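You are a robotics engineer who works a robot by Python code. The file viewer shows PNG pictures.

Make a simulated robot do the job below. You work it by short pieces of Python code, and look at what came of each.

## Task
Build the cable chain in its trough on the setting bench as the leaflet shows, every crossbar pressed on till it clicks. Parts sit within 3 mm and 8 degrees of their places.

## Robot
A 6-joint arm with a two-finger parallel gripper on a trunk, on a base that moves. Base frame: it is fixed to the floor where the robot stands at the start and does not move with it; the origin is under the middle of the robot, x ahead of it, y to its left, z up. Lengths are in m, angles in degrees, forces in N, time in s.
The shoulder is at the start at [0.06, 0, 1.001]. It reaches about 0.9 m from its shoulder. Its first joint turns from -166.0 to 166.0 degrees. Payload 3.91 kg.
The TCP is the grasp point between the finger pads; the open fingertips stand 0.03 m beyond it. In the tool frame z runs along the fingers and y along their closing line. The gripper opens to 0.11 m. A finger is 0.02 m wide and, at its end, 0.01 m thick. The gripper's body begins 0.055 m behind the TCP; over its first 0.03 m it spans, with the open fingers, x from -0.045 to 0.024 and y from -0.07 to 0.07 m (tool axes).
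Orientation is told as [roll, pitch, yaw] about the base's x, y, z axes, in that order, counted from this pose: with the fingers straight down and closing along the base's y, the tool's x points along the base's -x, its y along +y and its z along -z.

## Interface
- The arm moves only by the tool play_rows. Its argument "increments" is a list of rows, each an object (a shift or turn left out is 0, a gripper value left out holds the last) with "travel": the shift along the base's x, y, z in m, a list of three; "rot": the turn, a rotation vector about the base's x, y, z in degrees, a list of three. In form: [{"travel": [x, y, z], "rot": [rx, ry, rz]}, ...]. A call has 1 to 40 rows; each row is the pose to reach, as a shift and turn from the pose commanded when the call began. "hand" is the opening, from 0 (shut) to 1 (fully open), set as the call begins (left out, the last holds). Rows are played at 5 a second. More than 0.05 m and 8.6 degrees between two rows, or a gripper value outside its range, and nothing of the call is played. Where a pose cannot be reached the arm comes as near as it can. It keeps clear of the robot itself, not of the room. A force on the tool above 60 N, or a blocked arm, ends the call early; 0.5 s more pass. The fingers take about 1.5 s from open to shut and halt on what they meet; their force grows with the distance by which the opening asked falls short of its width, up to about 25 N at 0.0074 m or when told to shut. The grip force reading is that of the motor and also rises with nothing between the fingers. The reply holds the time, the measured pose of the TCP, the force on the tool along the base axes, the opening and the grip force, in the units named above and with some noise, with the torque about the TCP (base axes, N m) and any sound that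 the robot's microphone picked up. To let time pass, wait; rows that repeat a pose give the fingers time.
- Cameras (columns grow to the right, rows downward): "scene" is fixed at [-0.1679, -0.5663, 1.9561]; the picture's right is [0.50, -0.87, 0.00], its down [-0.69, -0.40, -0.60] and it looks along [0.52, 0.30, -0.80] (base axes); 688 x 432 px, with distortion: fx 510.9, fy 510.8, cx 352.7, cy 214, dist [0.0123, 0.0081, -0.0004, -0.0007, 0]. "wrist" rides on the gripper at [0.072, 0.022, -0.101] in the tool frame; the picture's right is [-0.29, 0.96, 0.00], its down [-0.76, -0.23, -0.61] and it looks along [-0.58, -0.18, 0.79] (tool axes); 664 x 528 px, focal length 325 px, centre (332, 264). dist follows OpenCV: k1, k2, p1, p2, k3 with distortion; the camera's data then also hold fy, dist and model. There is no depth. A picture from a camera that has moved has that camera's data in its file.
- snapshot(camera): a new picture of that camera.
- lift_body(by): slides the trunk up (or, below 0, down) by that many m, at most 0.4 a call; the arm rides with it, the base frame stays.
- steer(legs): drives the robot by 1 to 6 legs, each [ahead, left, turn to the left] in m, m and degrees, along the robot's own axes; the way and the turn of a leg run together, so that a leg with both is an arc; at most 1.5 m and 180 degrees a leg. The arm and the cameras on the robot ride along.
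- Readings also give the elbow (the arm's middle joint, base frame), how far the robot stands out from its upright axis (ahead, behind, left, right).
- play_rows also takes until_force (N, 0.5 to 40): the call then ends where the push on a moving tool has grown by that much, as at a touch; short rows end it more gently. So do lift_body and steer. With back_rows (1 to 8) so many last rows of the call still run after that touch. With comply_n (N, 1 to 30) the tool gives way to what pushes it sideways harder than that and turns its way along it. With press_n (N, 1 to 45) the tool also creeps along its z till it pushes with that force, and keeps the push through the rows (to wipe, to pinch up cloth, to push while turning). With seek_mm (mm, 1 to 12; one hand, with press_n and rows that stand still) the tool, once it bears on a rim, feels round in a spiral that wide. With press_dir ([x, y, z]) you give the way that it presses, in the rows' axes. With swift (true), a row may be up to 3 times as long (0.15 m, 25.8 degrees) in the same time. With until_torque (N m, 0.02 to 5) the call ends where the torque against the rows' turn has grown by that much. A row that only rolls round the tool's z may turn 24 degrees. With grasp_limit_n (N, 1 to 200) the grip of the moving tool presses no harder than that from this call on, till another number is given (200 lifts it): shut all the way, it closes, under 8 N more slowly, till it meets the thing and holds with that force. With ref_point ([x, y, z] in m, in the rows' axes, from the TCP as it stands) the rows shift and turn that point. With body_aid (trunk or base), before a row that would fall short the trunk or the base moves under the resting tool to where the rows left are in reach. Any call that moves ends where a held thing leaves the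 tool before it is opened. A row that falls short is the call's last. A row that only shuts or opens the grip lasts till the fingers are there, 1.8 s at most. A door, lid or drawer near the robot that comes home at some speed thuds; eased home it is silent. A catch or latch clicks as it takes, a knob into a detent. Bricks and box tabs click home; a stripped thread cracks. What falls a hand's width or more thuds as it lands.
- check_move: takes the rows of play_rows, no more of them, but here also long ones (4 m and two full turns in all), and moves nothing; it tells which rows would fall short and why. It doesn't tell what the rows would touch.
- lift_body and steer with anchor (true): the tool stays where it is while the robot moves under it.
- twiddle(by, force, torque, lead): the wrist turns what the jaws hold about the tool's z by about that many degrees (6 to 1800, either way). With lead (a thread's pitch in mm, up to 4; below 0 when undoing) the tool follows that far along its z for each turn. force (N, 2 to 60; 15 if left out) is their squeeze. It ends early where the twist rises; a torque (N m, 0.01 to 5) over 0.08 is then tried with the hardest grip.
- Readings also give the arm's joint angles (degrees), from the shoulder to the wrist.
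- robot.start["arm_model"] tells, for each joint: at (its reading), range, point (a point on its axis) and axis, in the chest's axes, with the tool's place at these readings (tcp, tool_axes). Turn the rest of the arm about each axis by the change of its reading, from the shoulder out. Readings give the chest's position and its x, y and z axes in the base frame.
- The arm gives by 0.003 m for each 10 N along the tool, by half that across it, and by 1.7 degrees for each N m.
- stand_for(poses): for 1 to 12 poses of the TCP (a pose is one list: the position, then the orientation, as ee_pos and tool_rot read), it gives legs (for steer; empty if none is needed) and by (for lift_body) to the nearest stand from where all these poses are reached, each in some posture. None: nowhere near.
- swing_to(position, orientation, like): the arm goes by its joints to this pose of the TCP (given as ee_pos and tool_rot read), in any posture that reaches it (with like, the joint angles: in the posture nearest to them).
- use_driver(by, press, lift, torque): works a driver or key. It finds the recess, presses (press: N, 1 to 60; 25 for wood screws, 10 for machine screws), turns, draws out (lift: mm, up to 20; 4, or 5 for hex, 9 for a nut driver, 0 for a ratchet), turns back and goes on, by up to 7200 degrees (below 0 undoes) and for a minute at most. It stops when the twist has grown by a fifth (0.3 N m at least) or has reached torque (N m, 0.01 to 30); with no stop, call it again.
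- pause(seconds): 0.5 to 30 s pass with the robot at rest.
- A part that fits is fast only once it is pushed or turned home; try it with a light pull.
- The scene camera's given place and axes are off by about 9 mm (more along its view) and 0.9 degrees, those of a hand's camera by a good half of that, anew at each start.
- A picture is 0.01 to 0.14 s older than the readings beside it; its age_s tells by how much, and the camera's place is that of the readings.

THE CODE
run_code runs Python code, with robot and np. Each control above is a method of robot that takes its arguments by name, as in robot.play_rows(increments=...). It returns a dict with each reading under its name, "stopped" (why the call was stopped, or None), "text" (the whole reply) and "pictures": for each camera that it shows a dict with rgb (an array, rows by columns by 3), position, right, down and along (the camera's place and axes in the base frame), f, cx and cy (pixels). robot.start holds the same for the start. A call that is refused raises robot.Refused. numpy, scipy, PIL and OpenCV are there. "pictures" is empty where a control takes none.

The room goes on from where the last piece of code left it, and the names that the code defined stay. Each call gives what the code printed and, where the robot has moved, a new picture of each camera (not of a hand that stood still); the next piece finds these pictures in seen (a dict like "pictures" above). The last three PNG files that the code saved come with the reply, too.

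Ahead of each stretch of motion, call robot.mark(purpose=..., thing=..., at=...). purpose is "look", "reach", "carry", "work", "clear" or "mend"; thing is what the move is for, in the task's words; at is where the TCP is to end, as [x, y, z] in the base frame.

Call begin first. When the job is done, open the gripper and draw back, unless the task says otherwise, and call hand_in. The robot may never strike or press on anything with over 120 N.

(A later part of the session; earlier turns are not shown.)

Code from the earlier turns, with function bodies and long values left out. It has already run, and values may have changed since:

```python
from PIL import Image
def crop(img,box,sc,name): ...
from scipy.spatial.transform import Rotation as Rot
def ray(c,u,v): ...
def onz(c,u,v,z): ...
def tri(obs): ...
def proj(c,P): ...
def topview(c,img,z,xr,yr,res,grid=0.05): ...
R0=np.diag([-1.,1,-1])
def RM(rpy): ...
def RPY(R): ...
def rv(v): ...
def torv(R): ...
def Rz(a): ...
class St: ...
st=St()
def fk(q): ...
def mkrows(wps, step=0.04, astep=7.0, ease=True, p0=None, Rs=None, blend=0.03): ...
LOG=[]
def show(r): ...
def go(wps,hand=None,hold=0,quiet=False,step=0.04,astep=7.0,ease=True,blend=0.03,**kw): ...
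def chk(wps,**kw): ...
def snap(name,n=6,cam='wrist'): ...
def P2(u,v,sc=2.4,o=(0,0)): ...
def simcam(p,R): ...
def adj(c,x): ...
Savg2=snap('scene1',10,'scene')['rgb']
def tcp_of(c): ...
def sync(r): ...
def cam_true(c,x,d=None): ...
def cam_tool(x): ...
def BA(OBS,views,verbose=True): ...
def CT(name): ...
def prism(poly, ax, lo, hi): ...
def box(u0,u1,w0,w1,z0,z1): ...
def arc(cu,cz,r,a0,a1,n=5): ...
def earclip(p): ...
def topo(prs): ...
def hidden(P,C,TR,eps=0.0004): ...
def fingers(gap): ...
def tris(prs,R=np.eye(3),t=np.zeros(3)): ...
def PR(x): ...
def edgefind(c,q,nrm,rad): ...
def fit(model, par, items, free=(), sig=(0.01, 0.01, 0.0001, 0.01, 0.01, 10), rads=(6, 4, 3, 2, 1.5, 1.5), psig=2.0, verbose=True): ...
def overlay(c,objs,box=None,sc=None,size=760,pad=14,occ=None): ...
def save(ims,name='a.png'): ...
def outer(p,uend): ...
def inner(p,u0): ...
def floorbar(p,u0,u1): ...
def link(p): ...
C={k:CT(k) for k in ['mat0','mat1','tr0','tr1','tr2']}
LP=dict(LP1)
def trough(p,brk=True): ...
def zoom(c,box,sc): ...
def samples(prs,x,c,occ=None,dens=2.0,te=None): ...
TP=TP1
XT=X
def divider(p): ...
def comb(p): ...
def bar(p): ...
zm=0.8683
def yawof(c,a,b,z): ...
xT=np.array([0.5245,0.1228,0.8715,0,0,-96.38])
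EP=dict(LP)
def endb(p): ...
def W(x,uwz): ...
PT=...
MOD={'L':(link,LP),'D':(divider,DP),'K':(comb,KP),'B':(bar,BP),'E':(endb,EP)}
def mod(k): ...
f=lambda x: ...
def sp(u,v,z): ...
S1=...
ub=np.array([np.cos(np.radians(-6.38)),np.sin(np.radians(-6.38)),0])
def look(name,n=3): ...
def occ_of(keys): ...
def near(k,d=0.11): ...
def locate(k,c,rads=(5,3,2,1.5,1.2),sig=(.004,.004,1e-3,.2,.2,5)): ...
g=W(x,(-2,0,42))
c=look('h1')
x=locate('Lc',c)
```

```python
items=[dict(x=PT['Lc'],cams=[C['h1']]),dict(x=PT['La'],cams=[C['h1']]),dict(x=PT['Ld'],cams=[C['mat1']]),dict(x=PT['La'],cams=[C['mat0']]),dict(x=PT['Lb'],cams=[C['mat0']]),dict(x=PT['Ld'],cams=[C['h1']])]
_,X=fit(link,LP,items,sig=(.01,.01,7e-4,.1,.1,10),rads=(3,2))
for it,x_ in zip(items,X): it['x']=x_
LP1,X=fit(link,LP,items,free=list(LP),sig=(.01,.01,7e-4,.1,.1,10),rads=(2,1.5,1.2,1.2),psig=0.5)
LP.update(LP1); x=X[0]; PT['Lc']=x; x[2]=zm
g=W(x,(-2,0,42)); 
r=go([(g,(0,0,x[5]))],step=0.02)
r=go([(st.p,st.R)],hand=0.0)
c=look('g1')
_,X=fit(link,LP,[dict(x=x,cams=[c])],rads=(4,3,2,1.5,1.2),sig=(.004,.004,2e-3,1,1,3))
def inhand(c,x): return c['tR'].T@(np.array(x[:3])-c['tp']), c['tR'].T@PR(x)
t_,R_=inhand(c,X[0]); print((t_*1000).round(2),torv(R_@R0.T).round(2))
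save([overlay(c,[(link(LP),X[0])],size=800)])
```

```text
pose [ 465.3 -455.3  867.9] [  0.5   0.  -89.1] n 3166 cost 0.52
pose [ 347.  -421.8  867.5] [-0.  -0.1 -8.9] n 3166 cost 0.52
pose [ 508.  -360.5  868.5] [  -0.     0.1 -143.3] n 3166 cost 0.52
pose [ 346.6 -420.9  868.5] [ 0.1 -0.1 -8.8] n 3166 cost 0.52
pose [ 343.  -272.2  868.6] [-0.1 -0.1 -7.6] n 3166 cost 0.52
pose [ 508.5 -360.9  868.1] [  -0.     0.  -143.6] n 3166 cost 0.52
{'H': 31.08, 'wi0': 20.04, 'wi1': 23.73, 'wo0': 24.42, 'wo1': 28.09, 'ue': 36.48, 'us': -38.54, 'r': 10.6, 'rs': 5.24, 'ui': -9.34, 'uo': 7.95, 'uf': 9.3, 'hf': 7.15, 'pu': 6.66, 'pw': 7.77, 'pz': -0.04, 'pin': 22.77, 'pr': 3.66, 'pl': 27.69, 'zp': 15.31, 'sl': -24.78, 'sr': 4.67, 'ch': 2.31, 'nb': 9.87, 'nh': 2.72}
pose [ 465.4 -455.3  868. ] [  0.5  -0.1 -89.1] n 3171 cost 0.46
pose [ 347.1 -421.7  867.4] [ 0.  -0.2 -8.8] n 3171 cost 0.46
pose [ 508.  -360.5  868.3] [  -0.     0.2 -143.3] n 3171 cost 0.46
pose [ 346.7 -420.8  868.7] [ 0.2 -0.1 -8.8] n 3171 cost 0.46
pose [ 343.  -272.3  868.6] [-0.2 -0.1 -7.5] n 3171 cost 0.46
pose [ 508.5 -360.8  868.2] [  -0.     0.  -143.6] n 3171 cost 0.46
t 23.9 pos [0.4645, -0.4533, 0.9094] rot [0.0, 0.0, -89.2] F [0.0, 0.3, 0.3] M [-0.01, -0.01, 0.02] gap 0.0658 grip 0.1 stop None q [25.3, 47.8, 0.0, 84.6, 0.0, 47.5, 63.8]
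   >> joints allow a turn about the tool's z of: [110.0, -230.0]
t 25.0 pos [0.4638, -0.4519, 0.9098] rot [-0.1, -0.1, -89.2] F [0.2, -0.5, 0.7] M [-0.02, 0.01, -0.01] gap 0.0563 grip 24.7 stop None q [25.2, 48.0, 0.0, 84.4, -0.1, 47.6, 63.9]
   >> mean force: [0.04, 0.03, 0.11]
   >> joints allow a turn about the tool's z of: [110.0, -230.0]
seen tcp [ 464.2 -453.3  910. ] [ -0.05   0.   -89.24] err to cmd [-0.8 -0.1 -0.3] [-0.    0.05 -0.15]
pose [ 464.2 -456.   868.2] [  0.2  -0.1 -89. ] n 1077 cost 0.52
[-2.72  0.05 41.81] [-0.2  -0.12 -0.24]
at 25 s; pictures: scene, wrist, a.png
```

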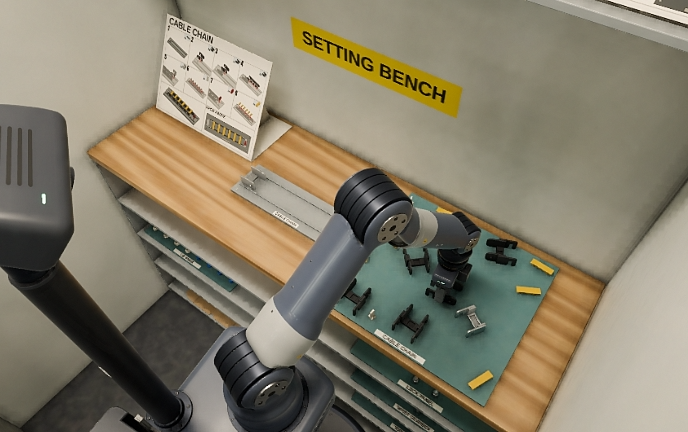

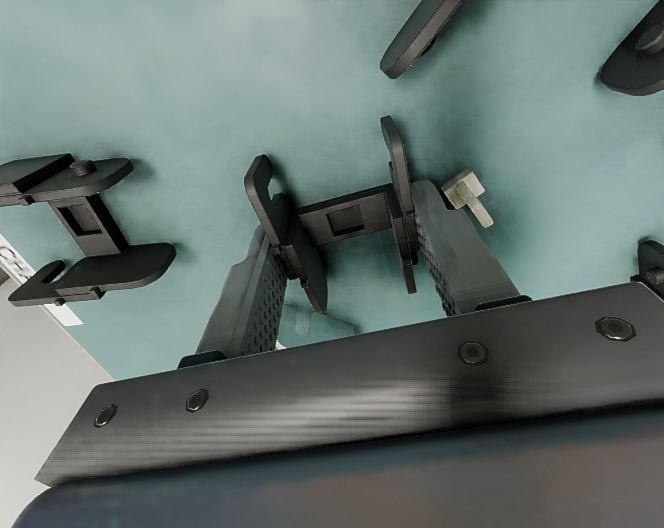

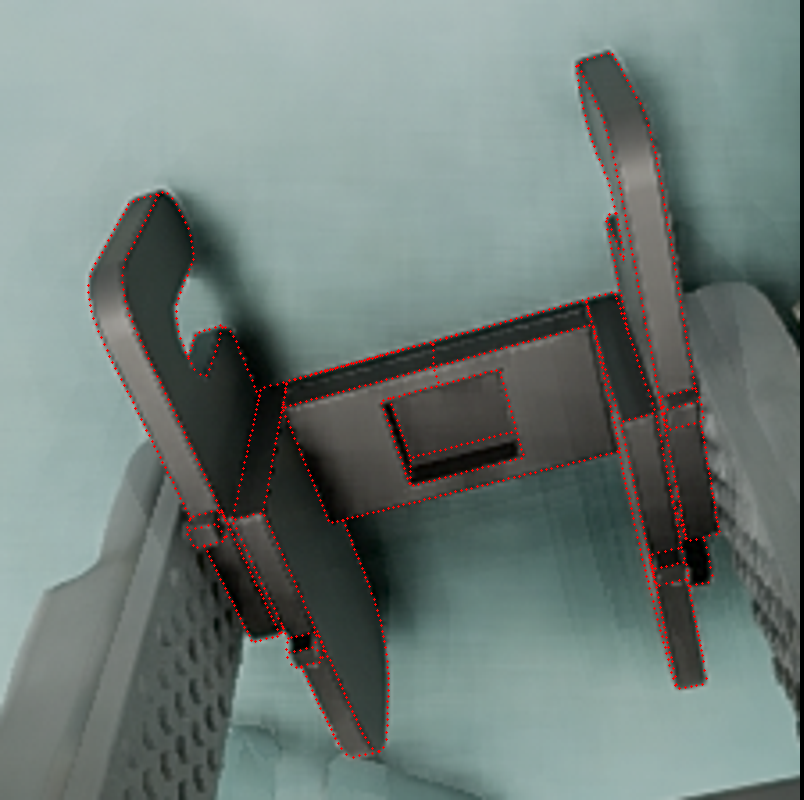

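```python
LP.update(pz=3.0,nh=2.3); EP.update({k:LP[k] for k in LP if k not in('pw','uo')})
HAND=dict(t=t_,R=R_)
def slot(i,du=0,dw=0,dz=0):
    x=np.array(xT,float); x[:3]=W(xT,(48*i+du,dw,dz)); return x
def tcp_for(x):
    R=PR(x)@HAND['R'].T; return np.array(x[:3])-R@HAND['t'],R
def heldpose(c):
    return np.r_[c['tp']+c['tR']@HAND['t'],Rot.from_matrix(c['tR']@HAND['R']).as_euler('xyz',degrees=True)]
def rel(x,ref):
    return np.r_[PR(ref).T@(np.array(x[:3])-ref[:3])*1000,torv(PR(ref).T@PR(x))]
p,R=tcp_for(slot(0,dz=36))
robot.mark(purpose='carry',thing='first link',at=tcp_for(slot(0))[0].round(3).tolist())
r=go([(st.p+[0,0,0.065],st.R),(p+[0,0,0.025],R),(p,R)],blend=0.025)
del PT['Lc']
c=look('p1')
xh=heldpose(c)
_,X=fit(link,LP,[dict(x=xh,cams=[c])],rads=(3,2,1.5,1.2),sig=(.002,.002,1e-3,1,1,1)); xh=X[0]
t_,R_=inhand(c,xh); print((t_*1000).round(2),torv(R_@R0.T).round(2))
oc=tris(link(LP),PR(xh),xh[:3])
_,X=fit(trough,TP,[dict(x=xT,cams=[c],occ=oc)],rads=(3,2,1.5,1.2),sig=(.002,.002,1e-3,.2,.2,.3)); xt=X[0]
print(rel(xh,xt).round(2))
save([overlay(c,[(link(LP),xh)],box=(200,20,460,330),sc=3),overlay(c,[(trough(TP),xt)],box=(200,20,460,330),sc=3,occ=oc)])
```

```text
t 29.8 pos [0.5242, 0.1286, 0.9476] rot [-0.1, -0.1, -96.2] F [-0.2, 0.8, -0.1] M [0.0, -0.02, 0.01] gap 0.0563 grip 24.9 stop None q [-37.4, 62.7, 0.0, 46.3, 0.1, 71.1, 133.3]
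   >> joints allow a turn about the tool's z of: [40.0, -300.0]
seen tcp [523.5 127.4 945.9] [  0.01   0.   -96.21] err to cmd [-1.4  2.  -3.4] [-0.14 -0.2   0.41]
pose [523.1 124.7 904. ] [ -0.    0.1 -96. ] n 1070 cost 0.5
[-2.69 -0.06 41.91] [ 0.06  0.07 -0.21]
pose [523.5 122.9 870.2] [  0.2  -0.  -96.3] n 932 cost 0.54
[-1.79 -0.52 33.78 -0.22  0.11  0.34]
at 30 s; pictures: scene, wrist, a.png
```

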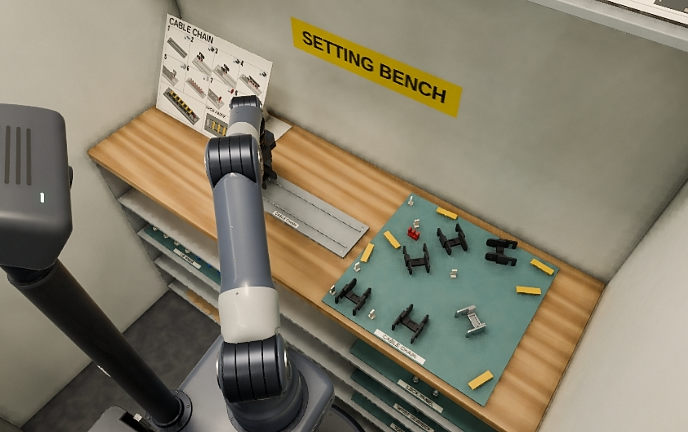

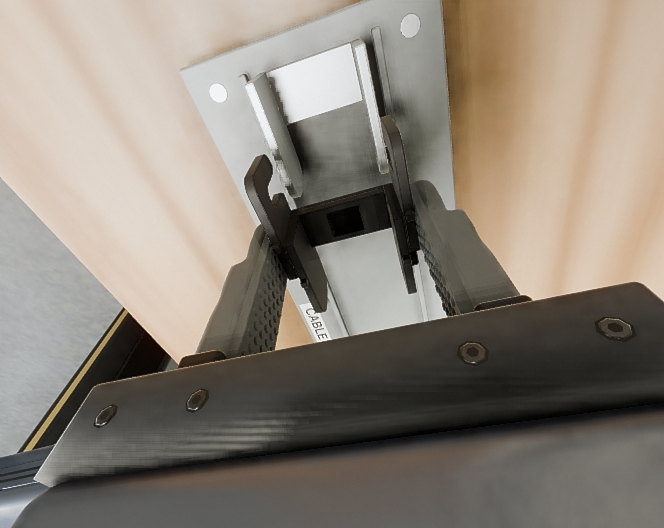

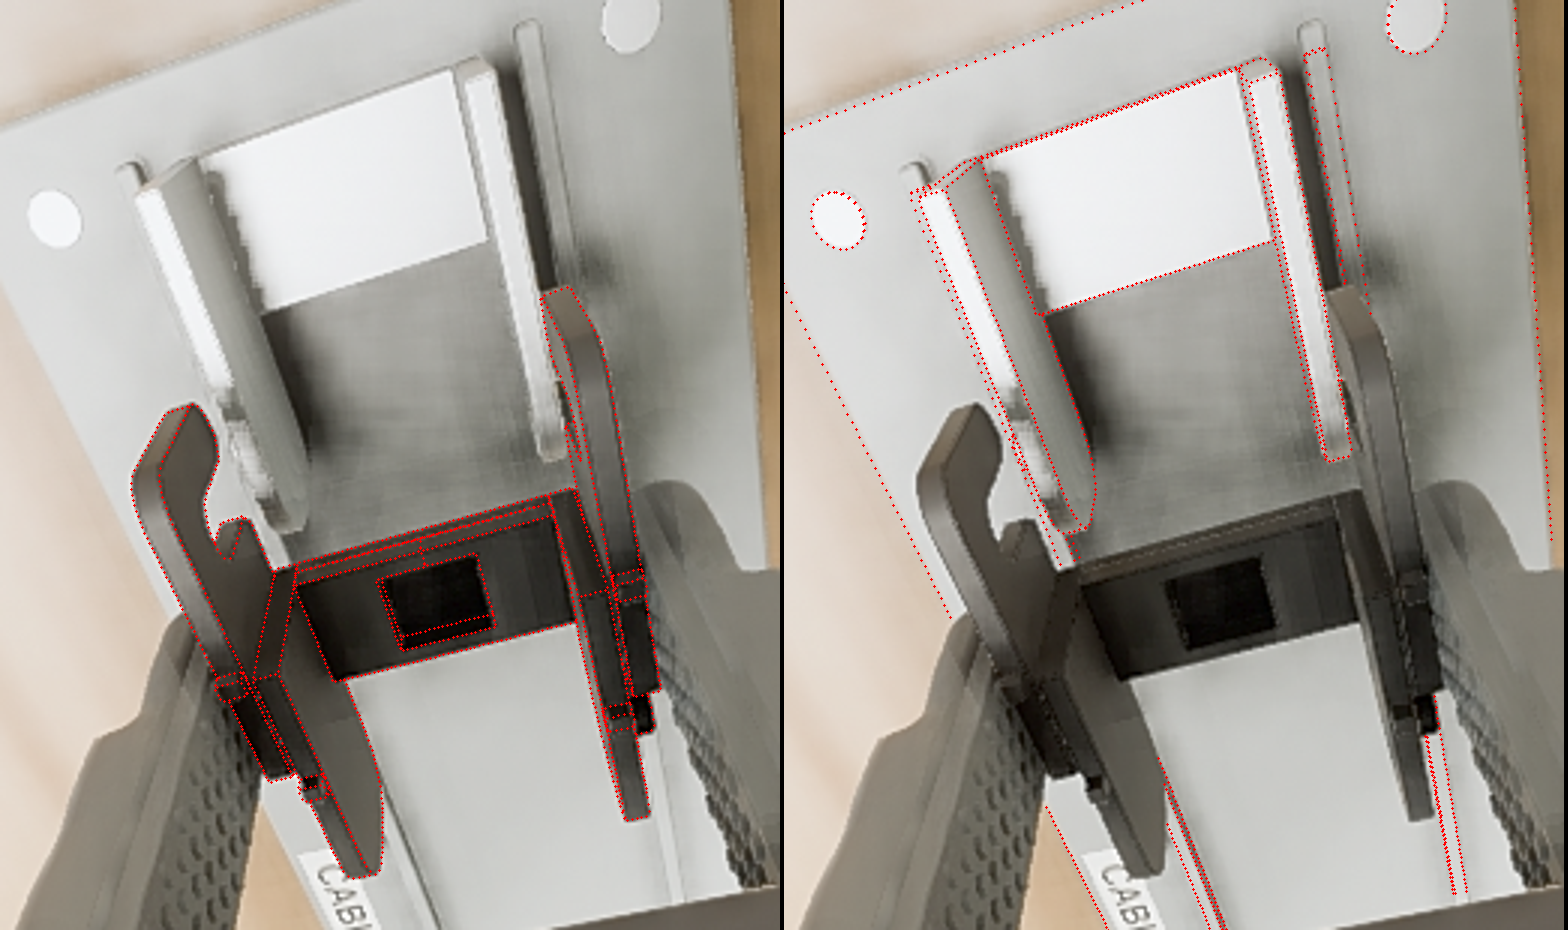

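```python
HAND=dict(t=t_,R=R_)
TP.update(ru0=-66.5)
items=[dict(x=xt,cams=[c],occ=oc),dict(x=XT[0],cams=[C['tr0']]),dict(x=XT[1],cams=[C['tr1']])]
TP1,X=fit(trough,TP,items,free=['u0','W','r0','r1','rh','ru0','sA','sw','sr','b0','b1','bh','H','wi0','wi1','ue','pin'],sig=(.001,.001,7e-4,.1,.1,.3),rads=(2,1.5,1.2),psig=0.5)
TP.update(TP1); xt=X[0]; print(rel(xh,xt).round(2))
def tgt(ref,du=0,dw=0,dz=0,level=True):
    x=np.array(ref,float); 
    if level: x[3:5]=0
    x[:3]=W(x,(du,dw,dz)); return x
p,R=tcp_for(tgt(xt,-0.3,0,33.5))
r=go([(p,R)],hold=1)
c=look('p1b')
xh=heldpose(c); oc=tris(link(LP),PR(xh),xh[:3])
_,X=fit(trough,TP,[dict(x=xt,cams=[c],occ=oc)],rads=(3,2,1.5,1.2),sig=(.002,.002,1e-3,.2,.2,.3)); xt=X[0]
print(rel(xh,xt).round(2))
```

```text
{'u0': -76.0, 'W': 59.22, 'r0': 29.35, 'r1': 32.26, 'rh': 4.06, 'ru0': -66.75, 'sA': -62.99, 'sw': 45.54, 'sr': 4.15, 'b0': -64.55, 'b1': -41.39, 'bh': 3.79, 'H': 31.39, 'wi0': 20.01, 'wi1': 23.81, 'ue': 36.58, 'pin': 22.85}
pose [523.6 122.9 870.2] [  0.2  -0.2 -96.3] n 3781 cost 0.39
pose [524.5 122.5 872.9] [ -0.3  -0.1 -96.4] n 3781 cost 0.39
pose [523.7 122.9 871.4] [  0.1  -0.2 -96.4] n 3781 cost 0.39
[-1.69 -0.51 33.81 -0.28  0.24  0.35]
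t 30.5 pos [0.5249, 0.1252, 0.9475] rot [-0.2, -0.1, -96.7] F [-0.1, 0.3, -0.1] M [-0.02, -0.01, 0.0] gap 0.0563 grip 25.2 stop None q [-37.2, 62.5, 0.0, 46.7, 0.1, 70.9, 133.7]
   >> joints allow a turn about the tool's z of: [30.0, -300.0]
seen tcp [524.8 125.7 945.7] [ -0.07  -0.03 -96.75] err to cmd [ 0.8 -0.2  0.1] [ 0.05  0.13 -0.19]
pose [524.6 123.5 870.1] [  0.2  -0.2 -96.4] n 959 cost 0.41
[ 0.55 -0.15 33.71 -0.34  0.22 -0.17]
at 30 s; pictures: scene, wrist
```

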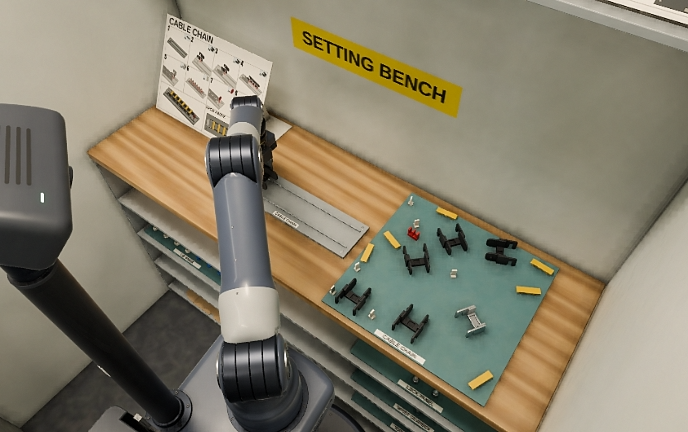

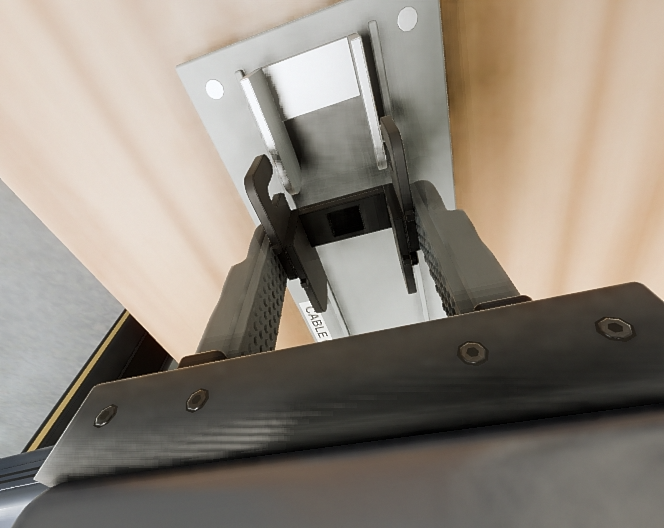

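```python
p,R=tcp_for(tgt(xt,-0.1,0,-2.0)); R=st.R
r=go([(p,R)],step=0.005,ease=False,until_force=5)
c=look('p1c')
xh=heldpose(c); oc=tris(link(LP),PR(xh),xh[:3])
_,X=fit(trough,TP,[dict(x=xt,cams=[c],occ=oc)],rads=(3,2,1.5,1.2),sig=(.002,.002,1e-3,.2,.2,.3)); xt=X[0]
print(rel(xh,xt).round(2))
save([zoom(c,(200,0,460,330),3)])
```

```text
t 32.4 pos [0.5255, 0.1251, 0.9136] rot [-0.1, 0.0, -96.5] F [-1.1, 1.5, 1.1] M [0.06, -0.02, 0.11] gap 0.0563 grip 25.4 stop None q [-37.2, 65.5, 0.0, 47.1, 0.1, 67.5, 133.5]
   >> joints allow a turn about the tool's z of: [30.0, -300.0]
seen tcp [526.6 126.4 913.5] [  0.01   0.08 -96.64] err to cmd [1.6 0.1 3.5] [ 0.11 -0.1   0.11]
pose [525.8 123.4 870.5] [  0.7  -0.9 -96.2] n 941 cost 0.57
[-0.37  0.4   1.1  -0.7   1.02 -0.23]
at 32 s; pictures: scene, wrist, a.png
```

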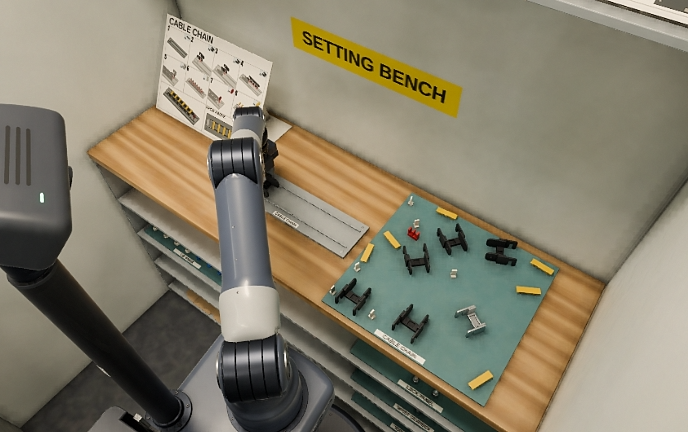

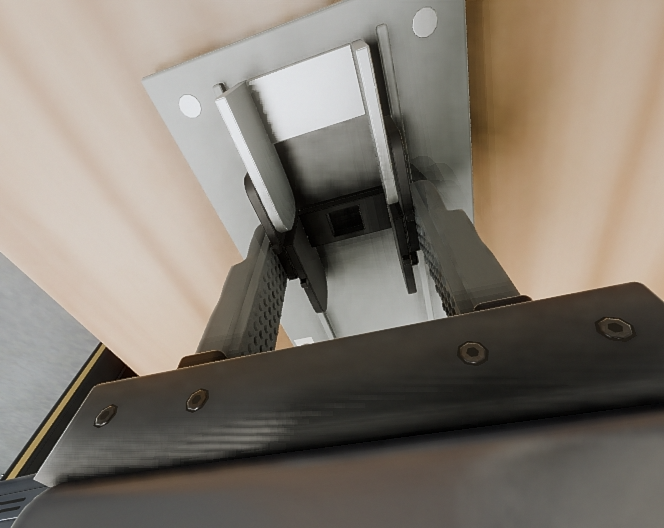

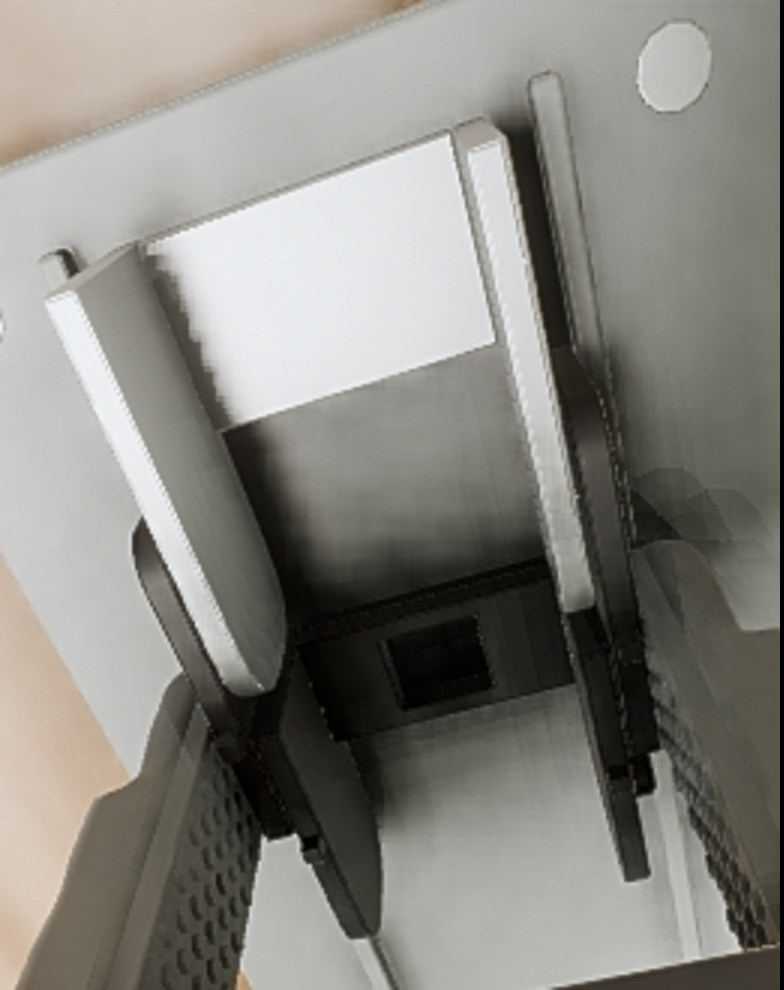

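```python
robot.mark(purpose='work',thing='first link',at=(st.p+[0,0,-0.001]).round(3).tolist())
r=go([(st.p+[-0.0006,0,-0.004],st.R)],step=0.002,ease=False,until_force=6,hold=1)
c=look('p1d')
xh=heldpose(c); 
_,X=fit(link,LP,[dict(x=xh,cams=[c],occ=tris(trough(TP),PR(xt),xt[:3]))],rads=(3,2,1.5,1.2),sig=(.002,.002,1e-3,1,1,1)); print(rel(X[0],xh).round(2)); xh=X[0]
oc=tris(link(LP),PR(xh),xh[:3])
_,X=fit(trough,TP,[dict(x=xt,cams=[c],occ=oc)],rads=(3,2,1.5,1.2),sig=(.002,.002,1e-3,.2,.2,.3)); xt=X[0]
print(rel(xh,xt).round(2))
```

```text
t 33.6 pos [0.5253, 0.125, 0.9136] rot [0.0, 0.0, -96.5] F [1.3, 3.6, 0.4] M [0.05, -0.02, 0.06] gap 0.0563 grip 24.7 stop stopped in row 3: the force on the tool changed by as much as was asked; the commanded pose now lies on the row's line, as far along as the tool got q [-37.2, 65.2, 0.0, 47.6, 0.1, 67.1, 133.5]
   >> joints allow a turn about the tool's z of: [30.0, -300.0]
   >> stopped in row 3: the force on the tool changed by as much as was asked; the commanded pose now lies on the row's line, as far along as the tool got
seen tcp [524.9 126.1 912.6] [  0.17   0.18 -96.49] err to cmd [-0.4  1.1 -1. ] [ 0.16 -0.18  0.01]
pose [524.8 123.5 870.7] [  0.2   0.3 -96.4] n 918 cost 0.66
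[ 0.05  0.08  0.02  0.11  0.06 -0.11]
pose [524.6 123.5 870.7] [  0.2  -0.4 -96.3] n 972 cost 0.48
[-0.01  0.2   0.01 -0.    0.65 -0.09]
at 34 s; pictures: scene, wrist
```

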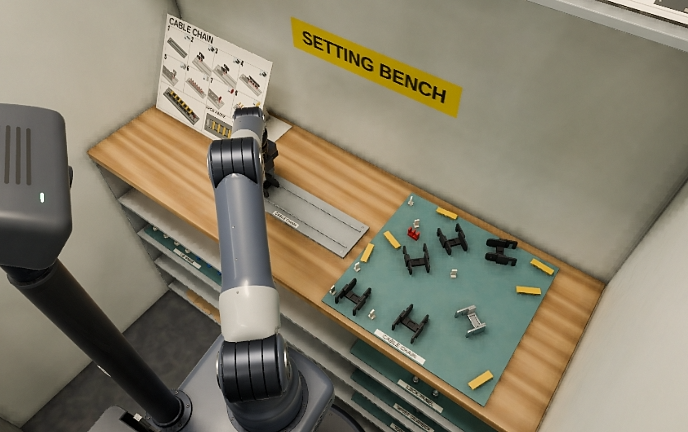

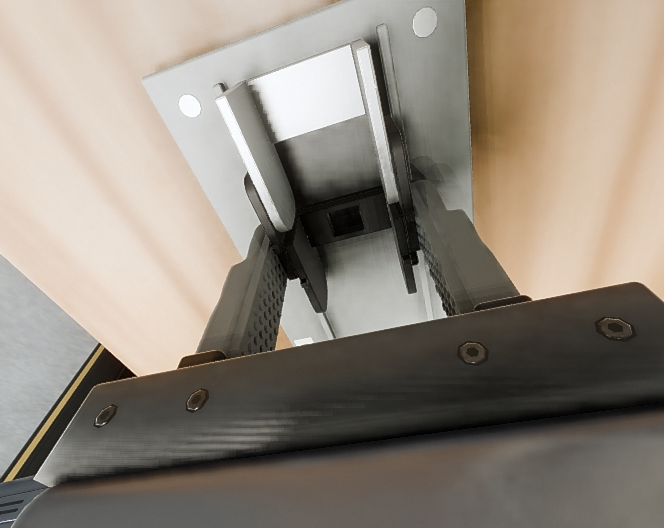

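```python
PL={'L0':rel(xh,xt)}   # placed parts, relative to trough
def release(thing,hand):
    robot.mark(purpose='clear',thing=thing,at=(st.p+[0,0,0.045]).round(3).tolist())
    return go([(st.p,st.R)],hand=hand,quiet=True)
def reach_link(k,thing,yaw=None,off=(-2,0,42),hand=0.6,up=0.05,via=None):
    x=PT[k]; g=W(x,off); yaw=x[5] if yaw is None else yaw
    robot.mark(purpose='reach',thing=thing,at=g.round(3).tolist())
    h=g+[0,0,0.036]; a=st.p+[0,0,up]; d=a-h; d[2]=0; d/=np.linalg.norm(d)
    wp=[(a,st.R)]+(via or [])+[(h+d*0.03+[0,0,0.018],(0,0,yaw)),(h,(0,0,yaw))]
    r=go(wp,hand=hand,blend=0.02)
    c=look('h'+k); x=locate(k,c)
    save([overlay(c,[(mod(k),x)],size=700)]); return c
r=release('first link',0.6); show(r)
c=reach_link('Ld','second link')
```

```text
t 34.1 pos [0.5246, 0.1252, 0.9132] rot [-0.4, -0.3, -96.5] F [0.8, 0.4, 0.2] M [-0.01, 0.0, 0.05] gap 0.0663 grip 0.0 stop None q [-37.3, 65.5, 0.0, 47.0, 0.1, 67.9, 133.5]
   >> mean force: [0.41, 1.04, 0.29]
   >> joints allow a turn about the tool's z of: [30.0, -300.0]
t 38.5 pos [0.5063, -0.3595, 0.9477] rot [-0.5, 0.0, -143.4] F [0.0, 0.0, 0.0] M [0.02, -0.03, -0.02] gap 0.0663 grip 0.1 stop None q [13.3, 45.0, 0.0, 81.6, 0.3, 53.7, 129.7]
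   >> joints allow a turn about the tool's z of: [40.0, -300.0]
seen tcp [ 506.8 -359.6  946.7] [  -0.31    0.08 -143.43] err to cmd [-3.  -0.5  0.4] [ 0.3   0.12 -0.13]
Ld was [ 508.1 -360.3  868.3] -143.3
pose [ 507.1 -360.6  867.3] [   0.2    0.  -143.3] n 877 cost 0.62
at 38 s; pictures: scene, wrist, a.png
```

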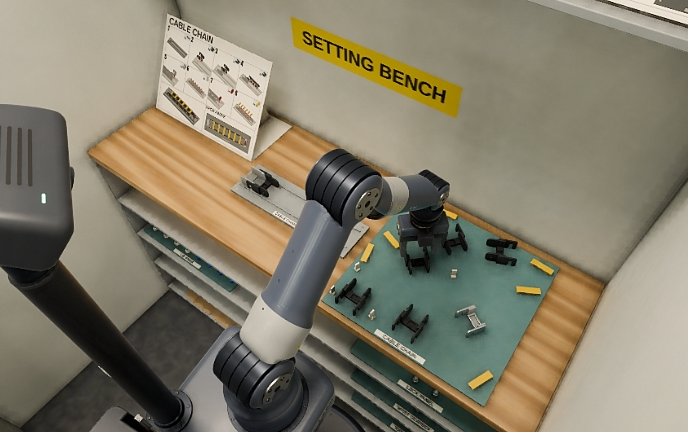

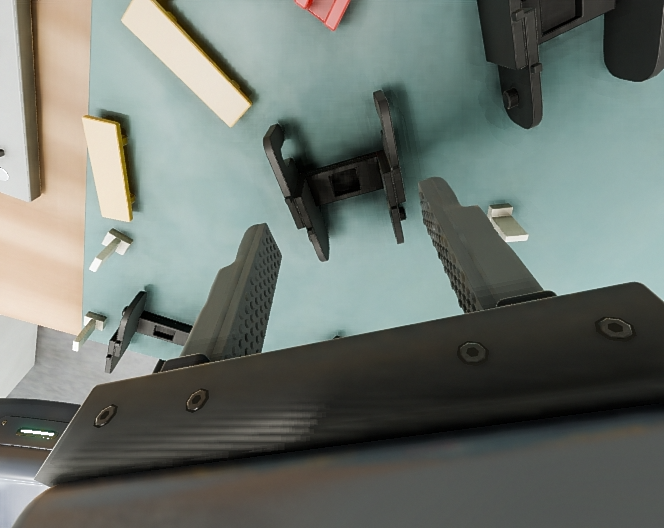

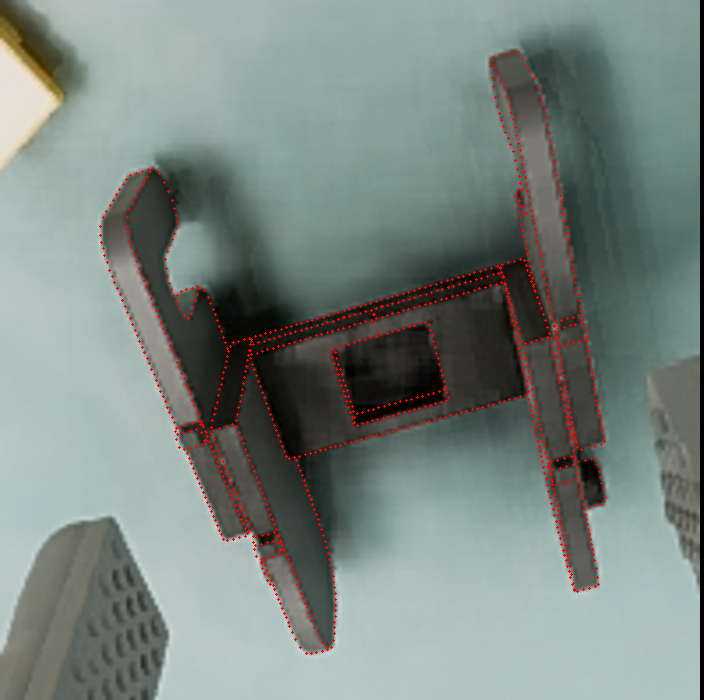

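```python
locate('D6',c,rads=(4,3,2,1.5,1.2),sig=(.004,.004,1e-4,.1,.1,20)); PT['D6'][2]=zm
def grasp(k,off=(-2,0,42),dyaw=0,step=0.02,R=None,hand=0.0,**kw):
    x=np.array(PT[k],float); x[3:5]=0; g=W(x,off)
    if R is None: R=RM((0,0,x[5]+dyaw))
    r=go([(g,R)],step=step,quiet=True)
    r=go([(st.p,st.R)],hand=hand,**kw)
    c=look('g'+k)
    _,X=fit(*MOD[k[0]],[dict(x=x,cams=[c],occ=occ_of(near(k)))],rads=(4,3,2,1.5,1.2),sig=(.003,.003,1.5e-3,1,1,2))
    t_,R_=inhand(c,X[0]); HAND.update(t=t_,R=R_,k=k); print('in hand',(t_*1000).round(2),torv(R_@R0.T).round(2))
    del PT[k]
    return c,X[0]
def placed(xt):
    o=[]
    for k,r_ in PL.items():
        R=PR(xt)@rv(r_[3:]); o.append((k,np.r_[W(xt,r_[:3]),Rot.from_matrix(R).as_euler('xyz',degrees=True)]))
    return o
def alltris(xt,skip=(),tr=True):
    o=[tris(trough(TP),PR(xt),xt[:3])] if tr else []
    o+=[tris(mod(k),PR(x),x[:3]) for k,x in placed(xt) if k not in skip and np.linalg.norm(x[:2]-st.p[:2])<0.16]
    return np.vstack(o) if o else np.zeros((0,3,3))
def measure(name,prev,refit=True,pic='a.png',box=(190,20,470,330),hs=(.0015,.0015,1e-3,.7,.7,.7)):
    # returns held pose, trough pose, pose of the placed part 'prev', all in this picture's frame
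    c=look(name); k=HAND['k']; xh=heldpose(c)
    if refit:
        _,X=fit(*MOD[k[0]],[dict(x=xh,cams=[c],occ=alltris(xT))],rads=(3,2,1.5,1.2),sig=hs,verbose=False); print('slip',rel(X[0],xh).round(2)); xh=X[0]
        t_,R_=inhand(c,xh); HAND.update(t=t_,R=R_)
    oc=tris(mod(k),PR(xh),xh[:3])
    _,X=fit(trough,TP,[dict(x=xT,cams=[c],occ=np.vstack([oc,alltris(xT,tr=False)]))],rads=(4,3,2,1.5,1.2),sig=(.001,.001,1e-3,.15,.15,.2)); xt=X[0]
    xp=dict(placed(xt))[prev]; oc2=np.vstack([oc,alltris(xt,skip=(prev,))])
    _,X=fit(*MOD[prev[0]],[dict(x=xp,cams=[c],occ=oc2)],rads=(4,3,2,1.5,1.2),sig=(.0015,.0015,7e-4,.15,.15,1)); xp=X[0]
    print('prev in trough',rel(xp,xt).round(2),'\nheld in trough',rel(xh,xt).round(2),'\nheld in prev',rel(xh,tgt(xp)).round(2))
    if pic: save([overlay(c,[(mod(k),xh)],box=box,sc=780/(box[2]-box[0])),overlay(c,[(mod(prev),xp)],box=box,sc=780/(box[2]-box[0]),occ=oc2)],pic)
    return c,xh,xt,xp
xT=np.array([0.5243,0.1231,0.8706,0,0,-96.36])
def carry(thing,x,dz,lift=0.065,via=None,over=0.02):
    p0,_=tcp_for(x); p,R=tcp_for(tgt(x,dz=dz))
    robot.mark(purpose='carry',thing=thing,at=p0.round(3).tolist())
    a=st.p+[0,0,lift]; b=p+[0,0,over]
    return go([(a,st.R)]+(via or [])+[(b,R),(p,R)],blend=0.02)
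c,x=grasp('Ld')
r=carry('second link',slot(1),38.5)
c,xh,xt,xp=measure('p2','L0')
```

```text
D6 was [ 331.5 -218.   868.3] -5
pose [ 332.9 -219.2  868.3] [-0.  -0.   8.5] n 73 cost 0.69
t 40.7 pos [0.5099, -0.3592, 0.9113] rot [0.1, -0.4, -143.3] F [0.2, 0.1, 2.9] M [0.03, -0.02, 0.0] gap 0.0559 grip 25.1 stop None q [13.0, 49.2, 0.0, 81.6, -0.2, 49.3, 130.3]
   >> mean force: [0.11, 0.37, 1.22]
   >> joints allow a turn about the tool's z of: [40.0, -300.0]
seen tcp [ 510.8 -360.2  911. ] [   0.1    -0.24 -143.34] err to cmd [ 2.1 -0.9  1.7] [-0.22  0.13 -0.09]
pose [ 508.3 -362.   868. ] [   0.1   -0.2 -143.1] n 1059 cost 0.66
in hand [-2.89 -0.1  42.95] [-0.02  0.02 -0.26]
t 44.9 pos [0.5188, 0.0786, 0.9497] rot [-0.2, -0.1, -96.8] F [0.3, -0.5, -0.9] M [-0.01, 0.02, 0.0] gap 0.0559 grip 24.9 stop None q [-33.9, 57.3, 0.0, 56.9, 0.1, 65.9, 130.5]
   >> joints allow a turn about the tool's z of: [40.0, -300.0]
seen tcp [518.9  79.1 948.6] [ -0.09   0.06 -96.92] err to cmd [-0.5  0.8 -3.5] [ 0.09  0.06 -0.3 ]
slip [-0.16  0.03 -0.12 -0.1   0.33  0.05]
pose [525.  123.8 871.1] [  0.3  -0.1 -96.4] n 522 cost 0.29
pose [525.1 124.2 871.4] [  0.2   0.3 -96.3] n 815 cost 0.65
prev in trough [-0.4   0.02  0.31 -0.09  0.41  0.11] 
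held in trough [47.82 -0.98 34.37 -0.51  0.49 -0.18] 
held in prev [48.18 -1.3  34.13 -0.17  0.41 -0.29]
at 45 s; pictures: scene, wrist, a.png
```

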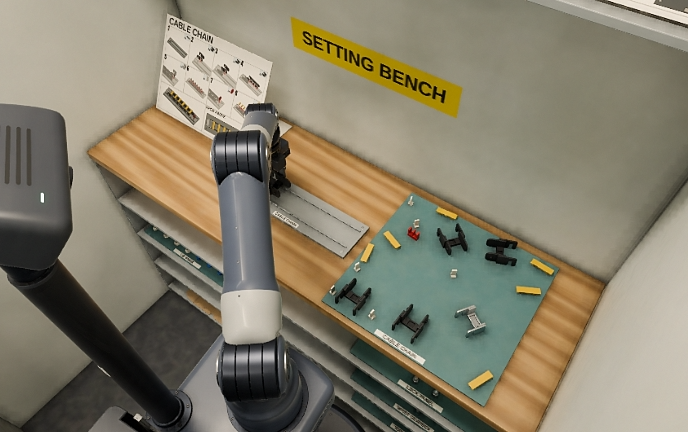

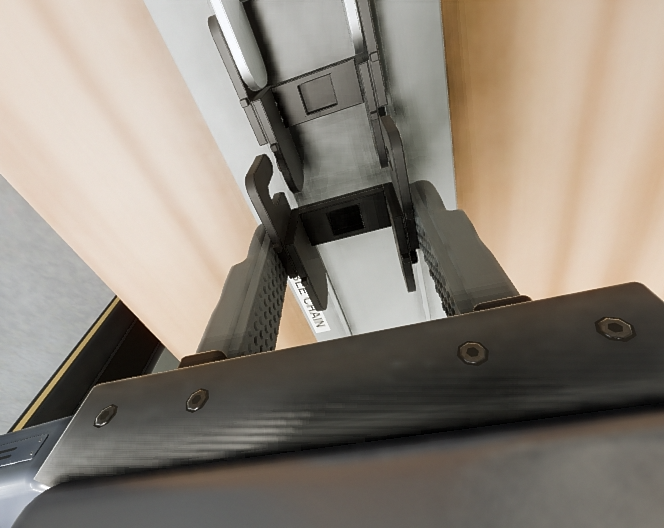

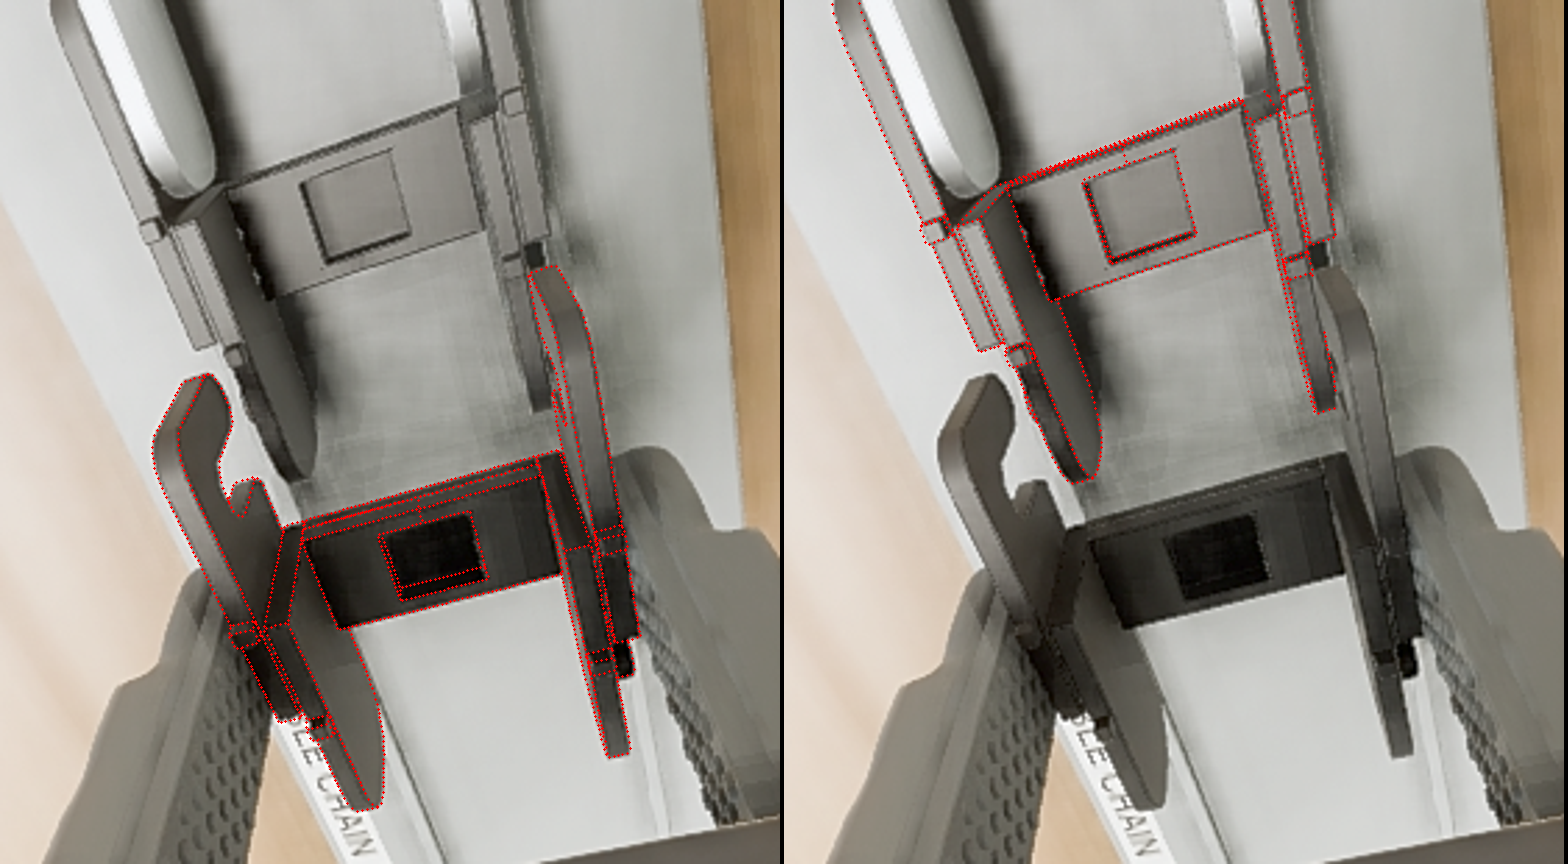

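```python
def play(poses,**kw):
    rows=[{'travel':[float(v) for v in p-st.p],'rot':[float(v) for v in torv(R@st.R.T)]} for p,R in poses]
    r=robot.play_rows(increments=rows,**kw); st.last=r; LOG.append({k:v for k,v in r.items() if k!='pictures'})
    if r['stopped'] or 'press_n' in kw or 'comply_n' in kw: st.p=np.array(r['ee_pos']); st.R=RM(r['tool_rot'])
    else: st.p,st.R=poses[-1]
    show(r); return r
def lower(xh,xg,zs,force=6,**kw):
    # xg: goal pose; zs: heights over the goal, in mm
    return play([tcp_for(tgt(xg,dz=z)) for z in zs],until_force=force,**kw)
def zlist(z0,end=-6,step=5):
    return [z0-0.5,z0-2]+list(np.linspace(z0-2,end,int(np.ceil((z0-2-end)/step))+1)[1:])
PL['L0']=rel(xp,xt)*[1,1,0,0,0,1]
xg=tgt(xp,47.8,0.0,0); xg[5]=xt[5]
r=lower(xh,xg,zlist(rel(xh,xg)[2]))
c,xh,xt,xp=measure('p2b','L0')
```

```text
t 47.5 pos [0.5199, 0.0808, 0.9151] rot [0.1, -0.5, -96.4] F [0.1, -2.0, 1.0] M [-0.01, 0.05, -0.03] gap 0.0559 grip 24.8 stop stopped in row 10: the force on the tool changed by as much as was asked; the commanded pose now lies on the row's line, as far along as the tool got q [-34.1, 60.7, 0.0, 56.7, -0.5, 62.8, 130.6]
   >> joints allow a turn about the tool's z of: [40.0, -300.0]
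   >> stopped in row 10: the force on the tool changed by as much as was asked; the commanded pose now lies on the row's line, as far along as the tool got
seen tcp [520.6  79.8 915.2] [  0.11  -0.49 -96.4 ] err to cmd [ 0.7 -1.   0.1] [ 0.   -0.01  0.  ]
slip [ 0.05  0.05 -0.01  0.09  0.12 -0.07]
pose [525.2 122.9 871.6] [  0.3  -0.1 -96.3] n 431 cost 0.41
pose [525.5 123.7 871.2] [  0.7   0.  -96.3] n 999 cost 0.75
prev in trough [-0.84  0.16 -0.34  0.4   0.16  0.  ] 
held in trough [46.49  0.23  0.48 -0.22  0.09  0.19] 
held in prev [47.33  0.06  0.92  0.12 -0.03  0.19]
at 48 s; pictures: scene, wrist, a.png
```

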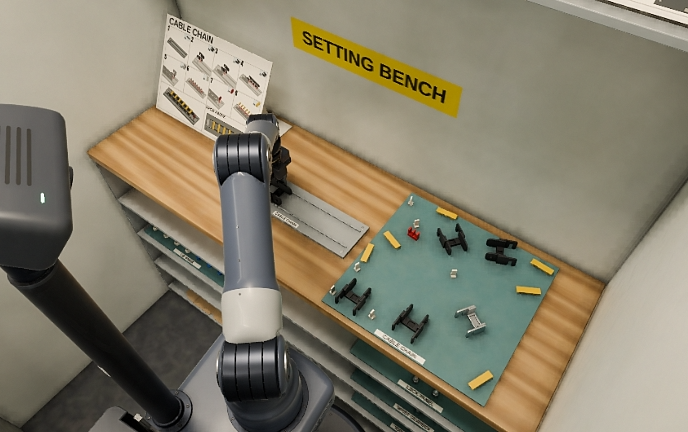

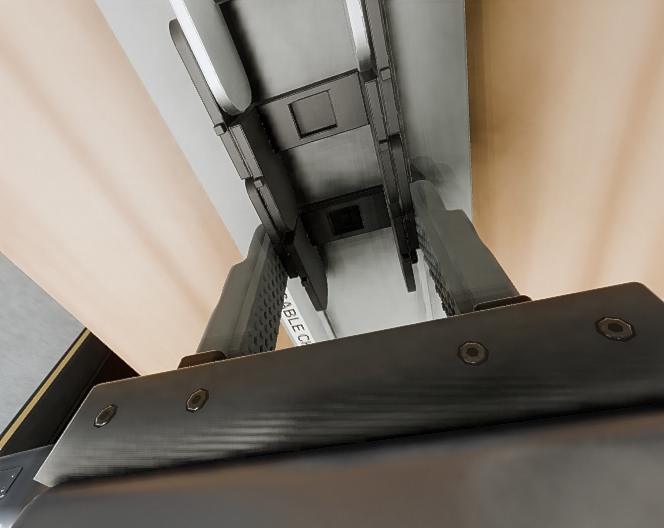

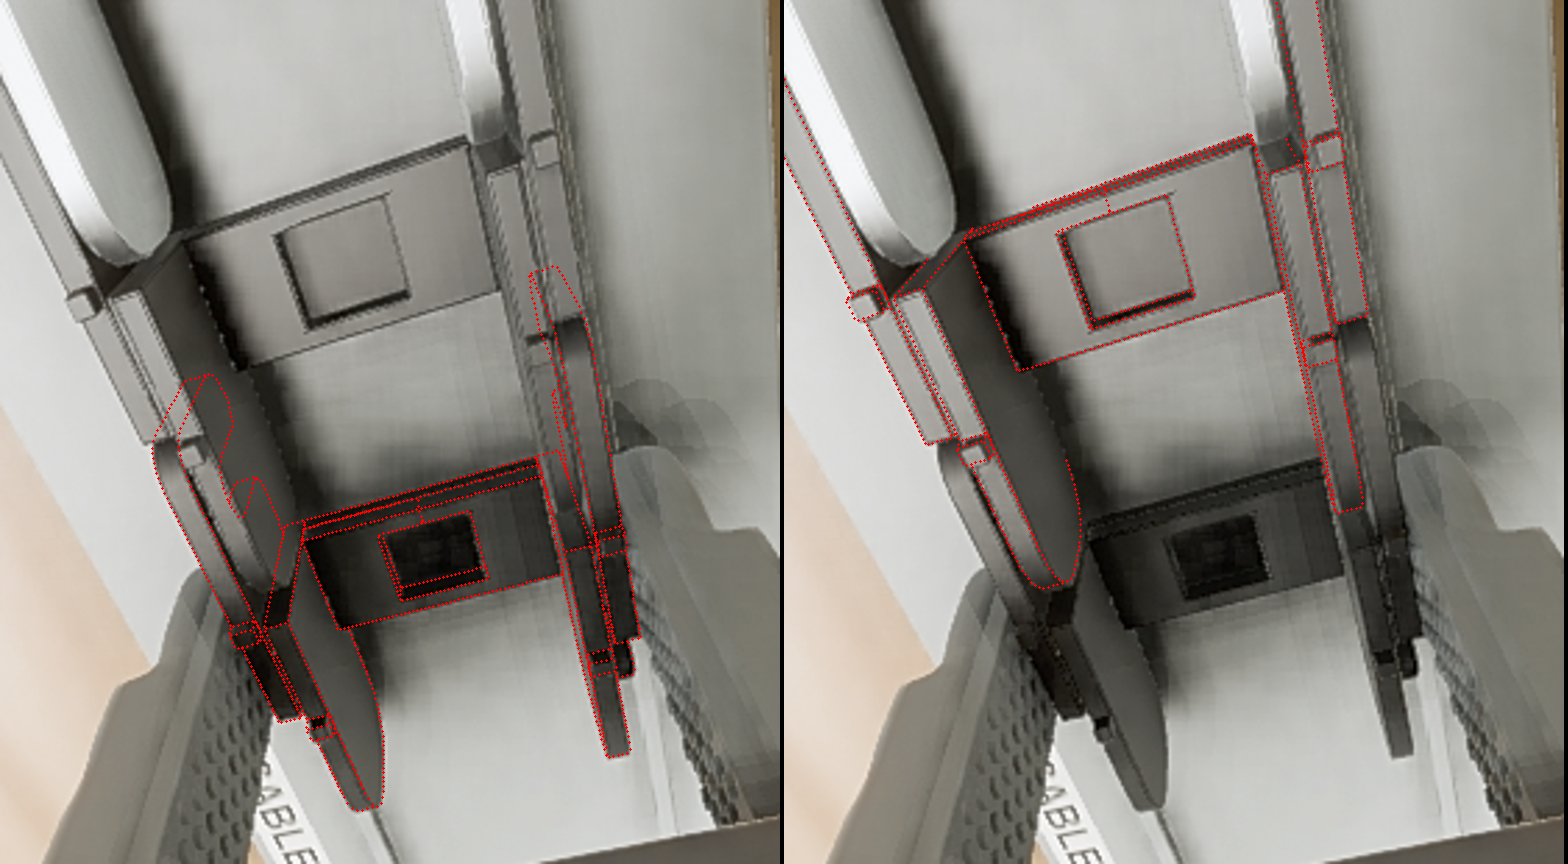

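```python
PL['L0']=rel(xp,xt)*[1,1,0,0,0,1]; PL['L1']=rel(xh,xt)*[1,1,0,0,0,1]
r=release('second link',0.6)
c=reach_link('Le','third link')
```

```text
t 52.3 pos [0.6125, -0.4126, 0.9443] rot [-0.2, 0.1, -134.9] F [1.4, 0.4, 0.1] M [0.0, 0.04, -0.03] gap 0.0661 grip 0.1 stop None q [15.8, 60.6, 0.0, 51.2, 0.1, 68.3, 118.8]
   >> joints allow a turn about the tool's z of: [50.0, -290.0]
seen tcp [ 612.5 -412.8  943.3] [  -0.16    0.04 -134.94] err to cmd [ 3.2  1.4 -3.1] [ 0.14  0.09 -0.14]
Le was [ 607.9 -415.6  868.4] -134.8
pose [ 608.5 -415.5  866.9] [   0.2    0.  -134.7] n 881 cost 0.65
at 52 s; pictures: scene, wrist, a.png
```

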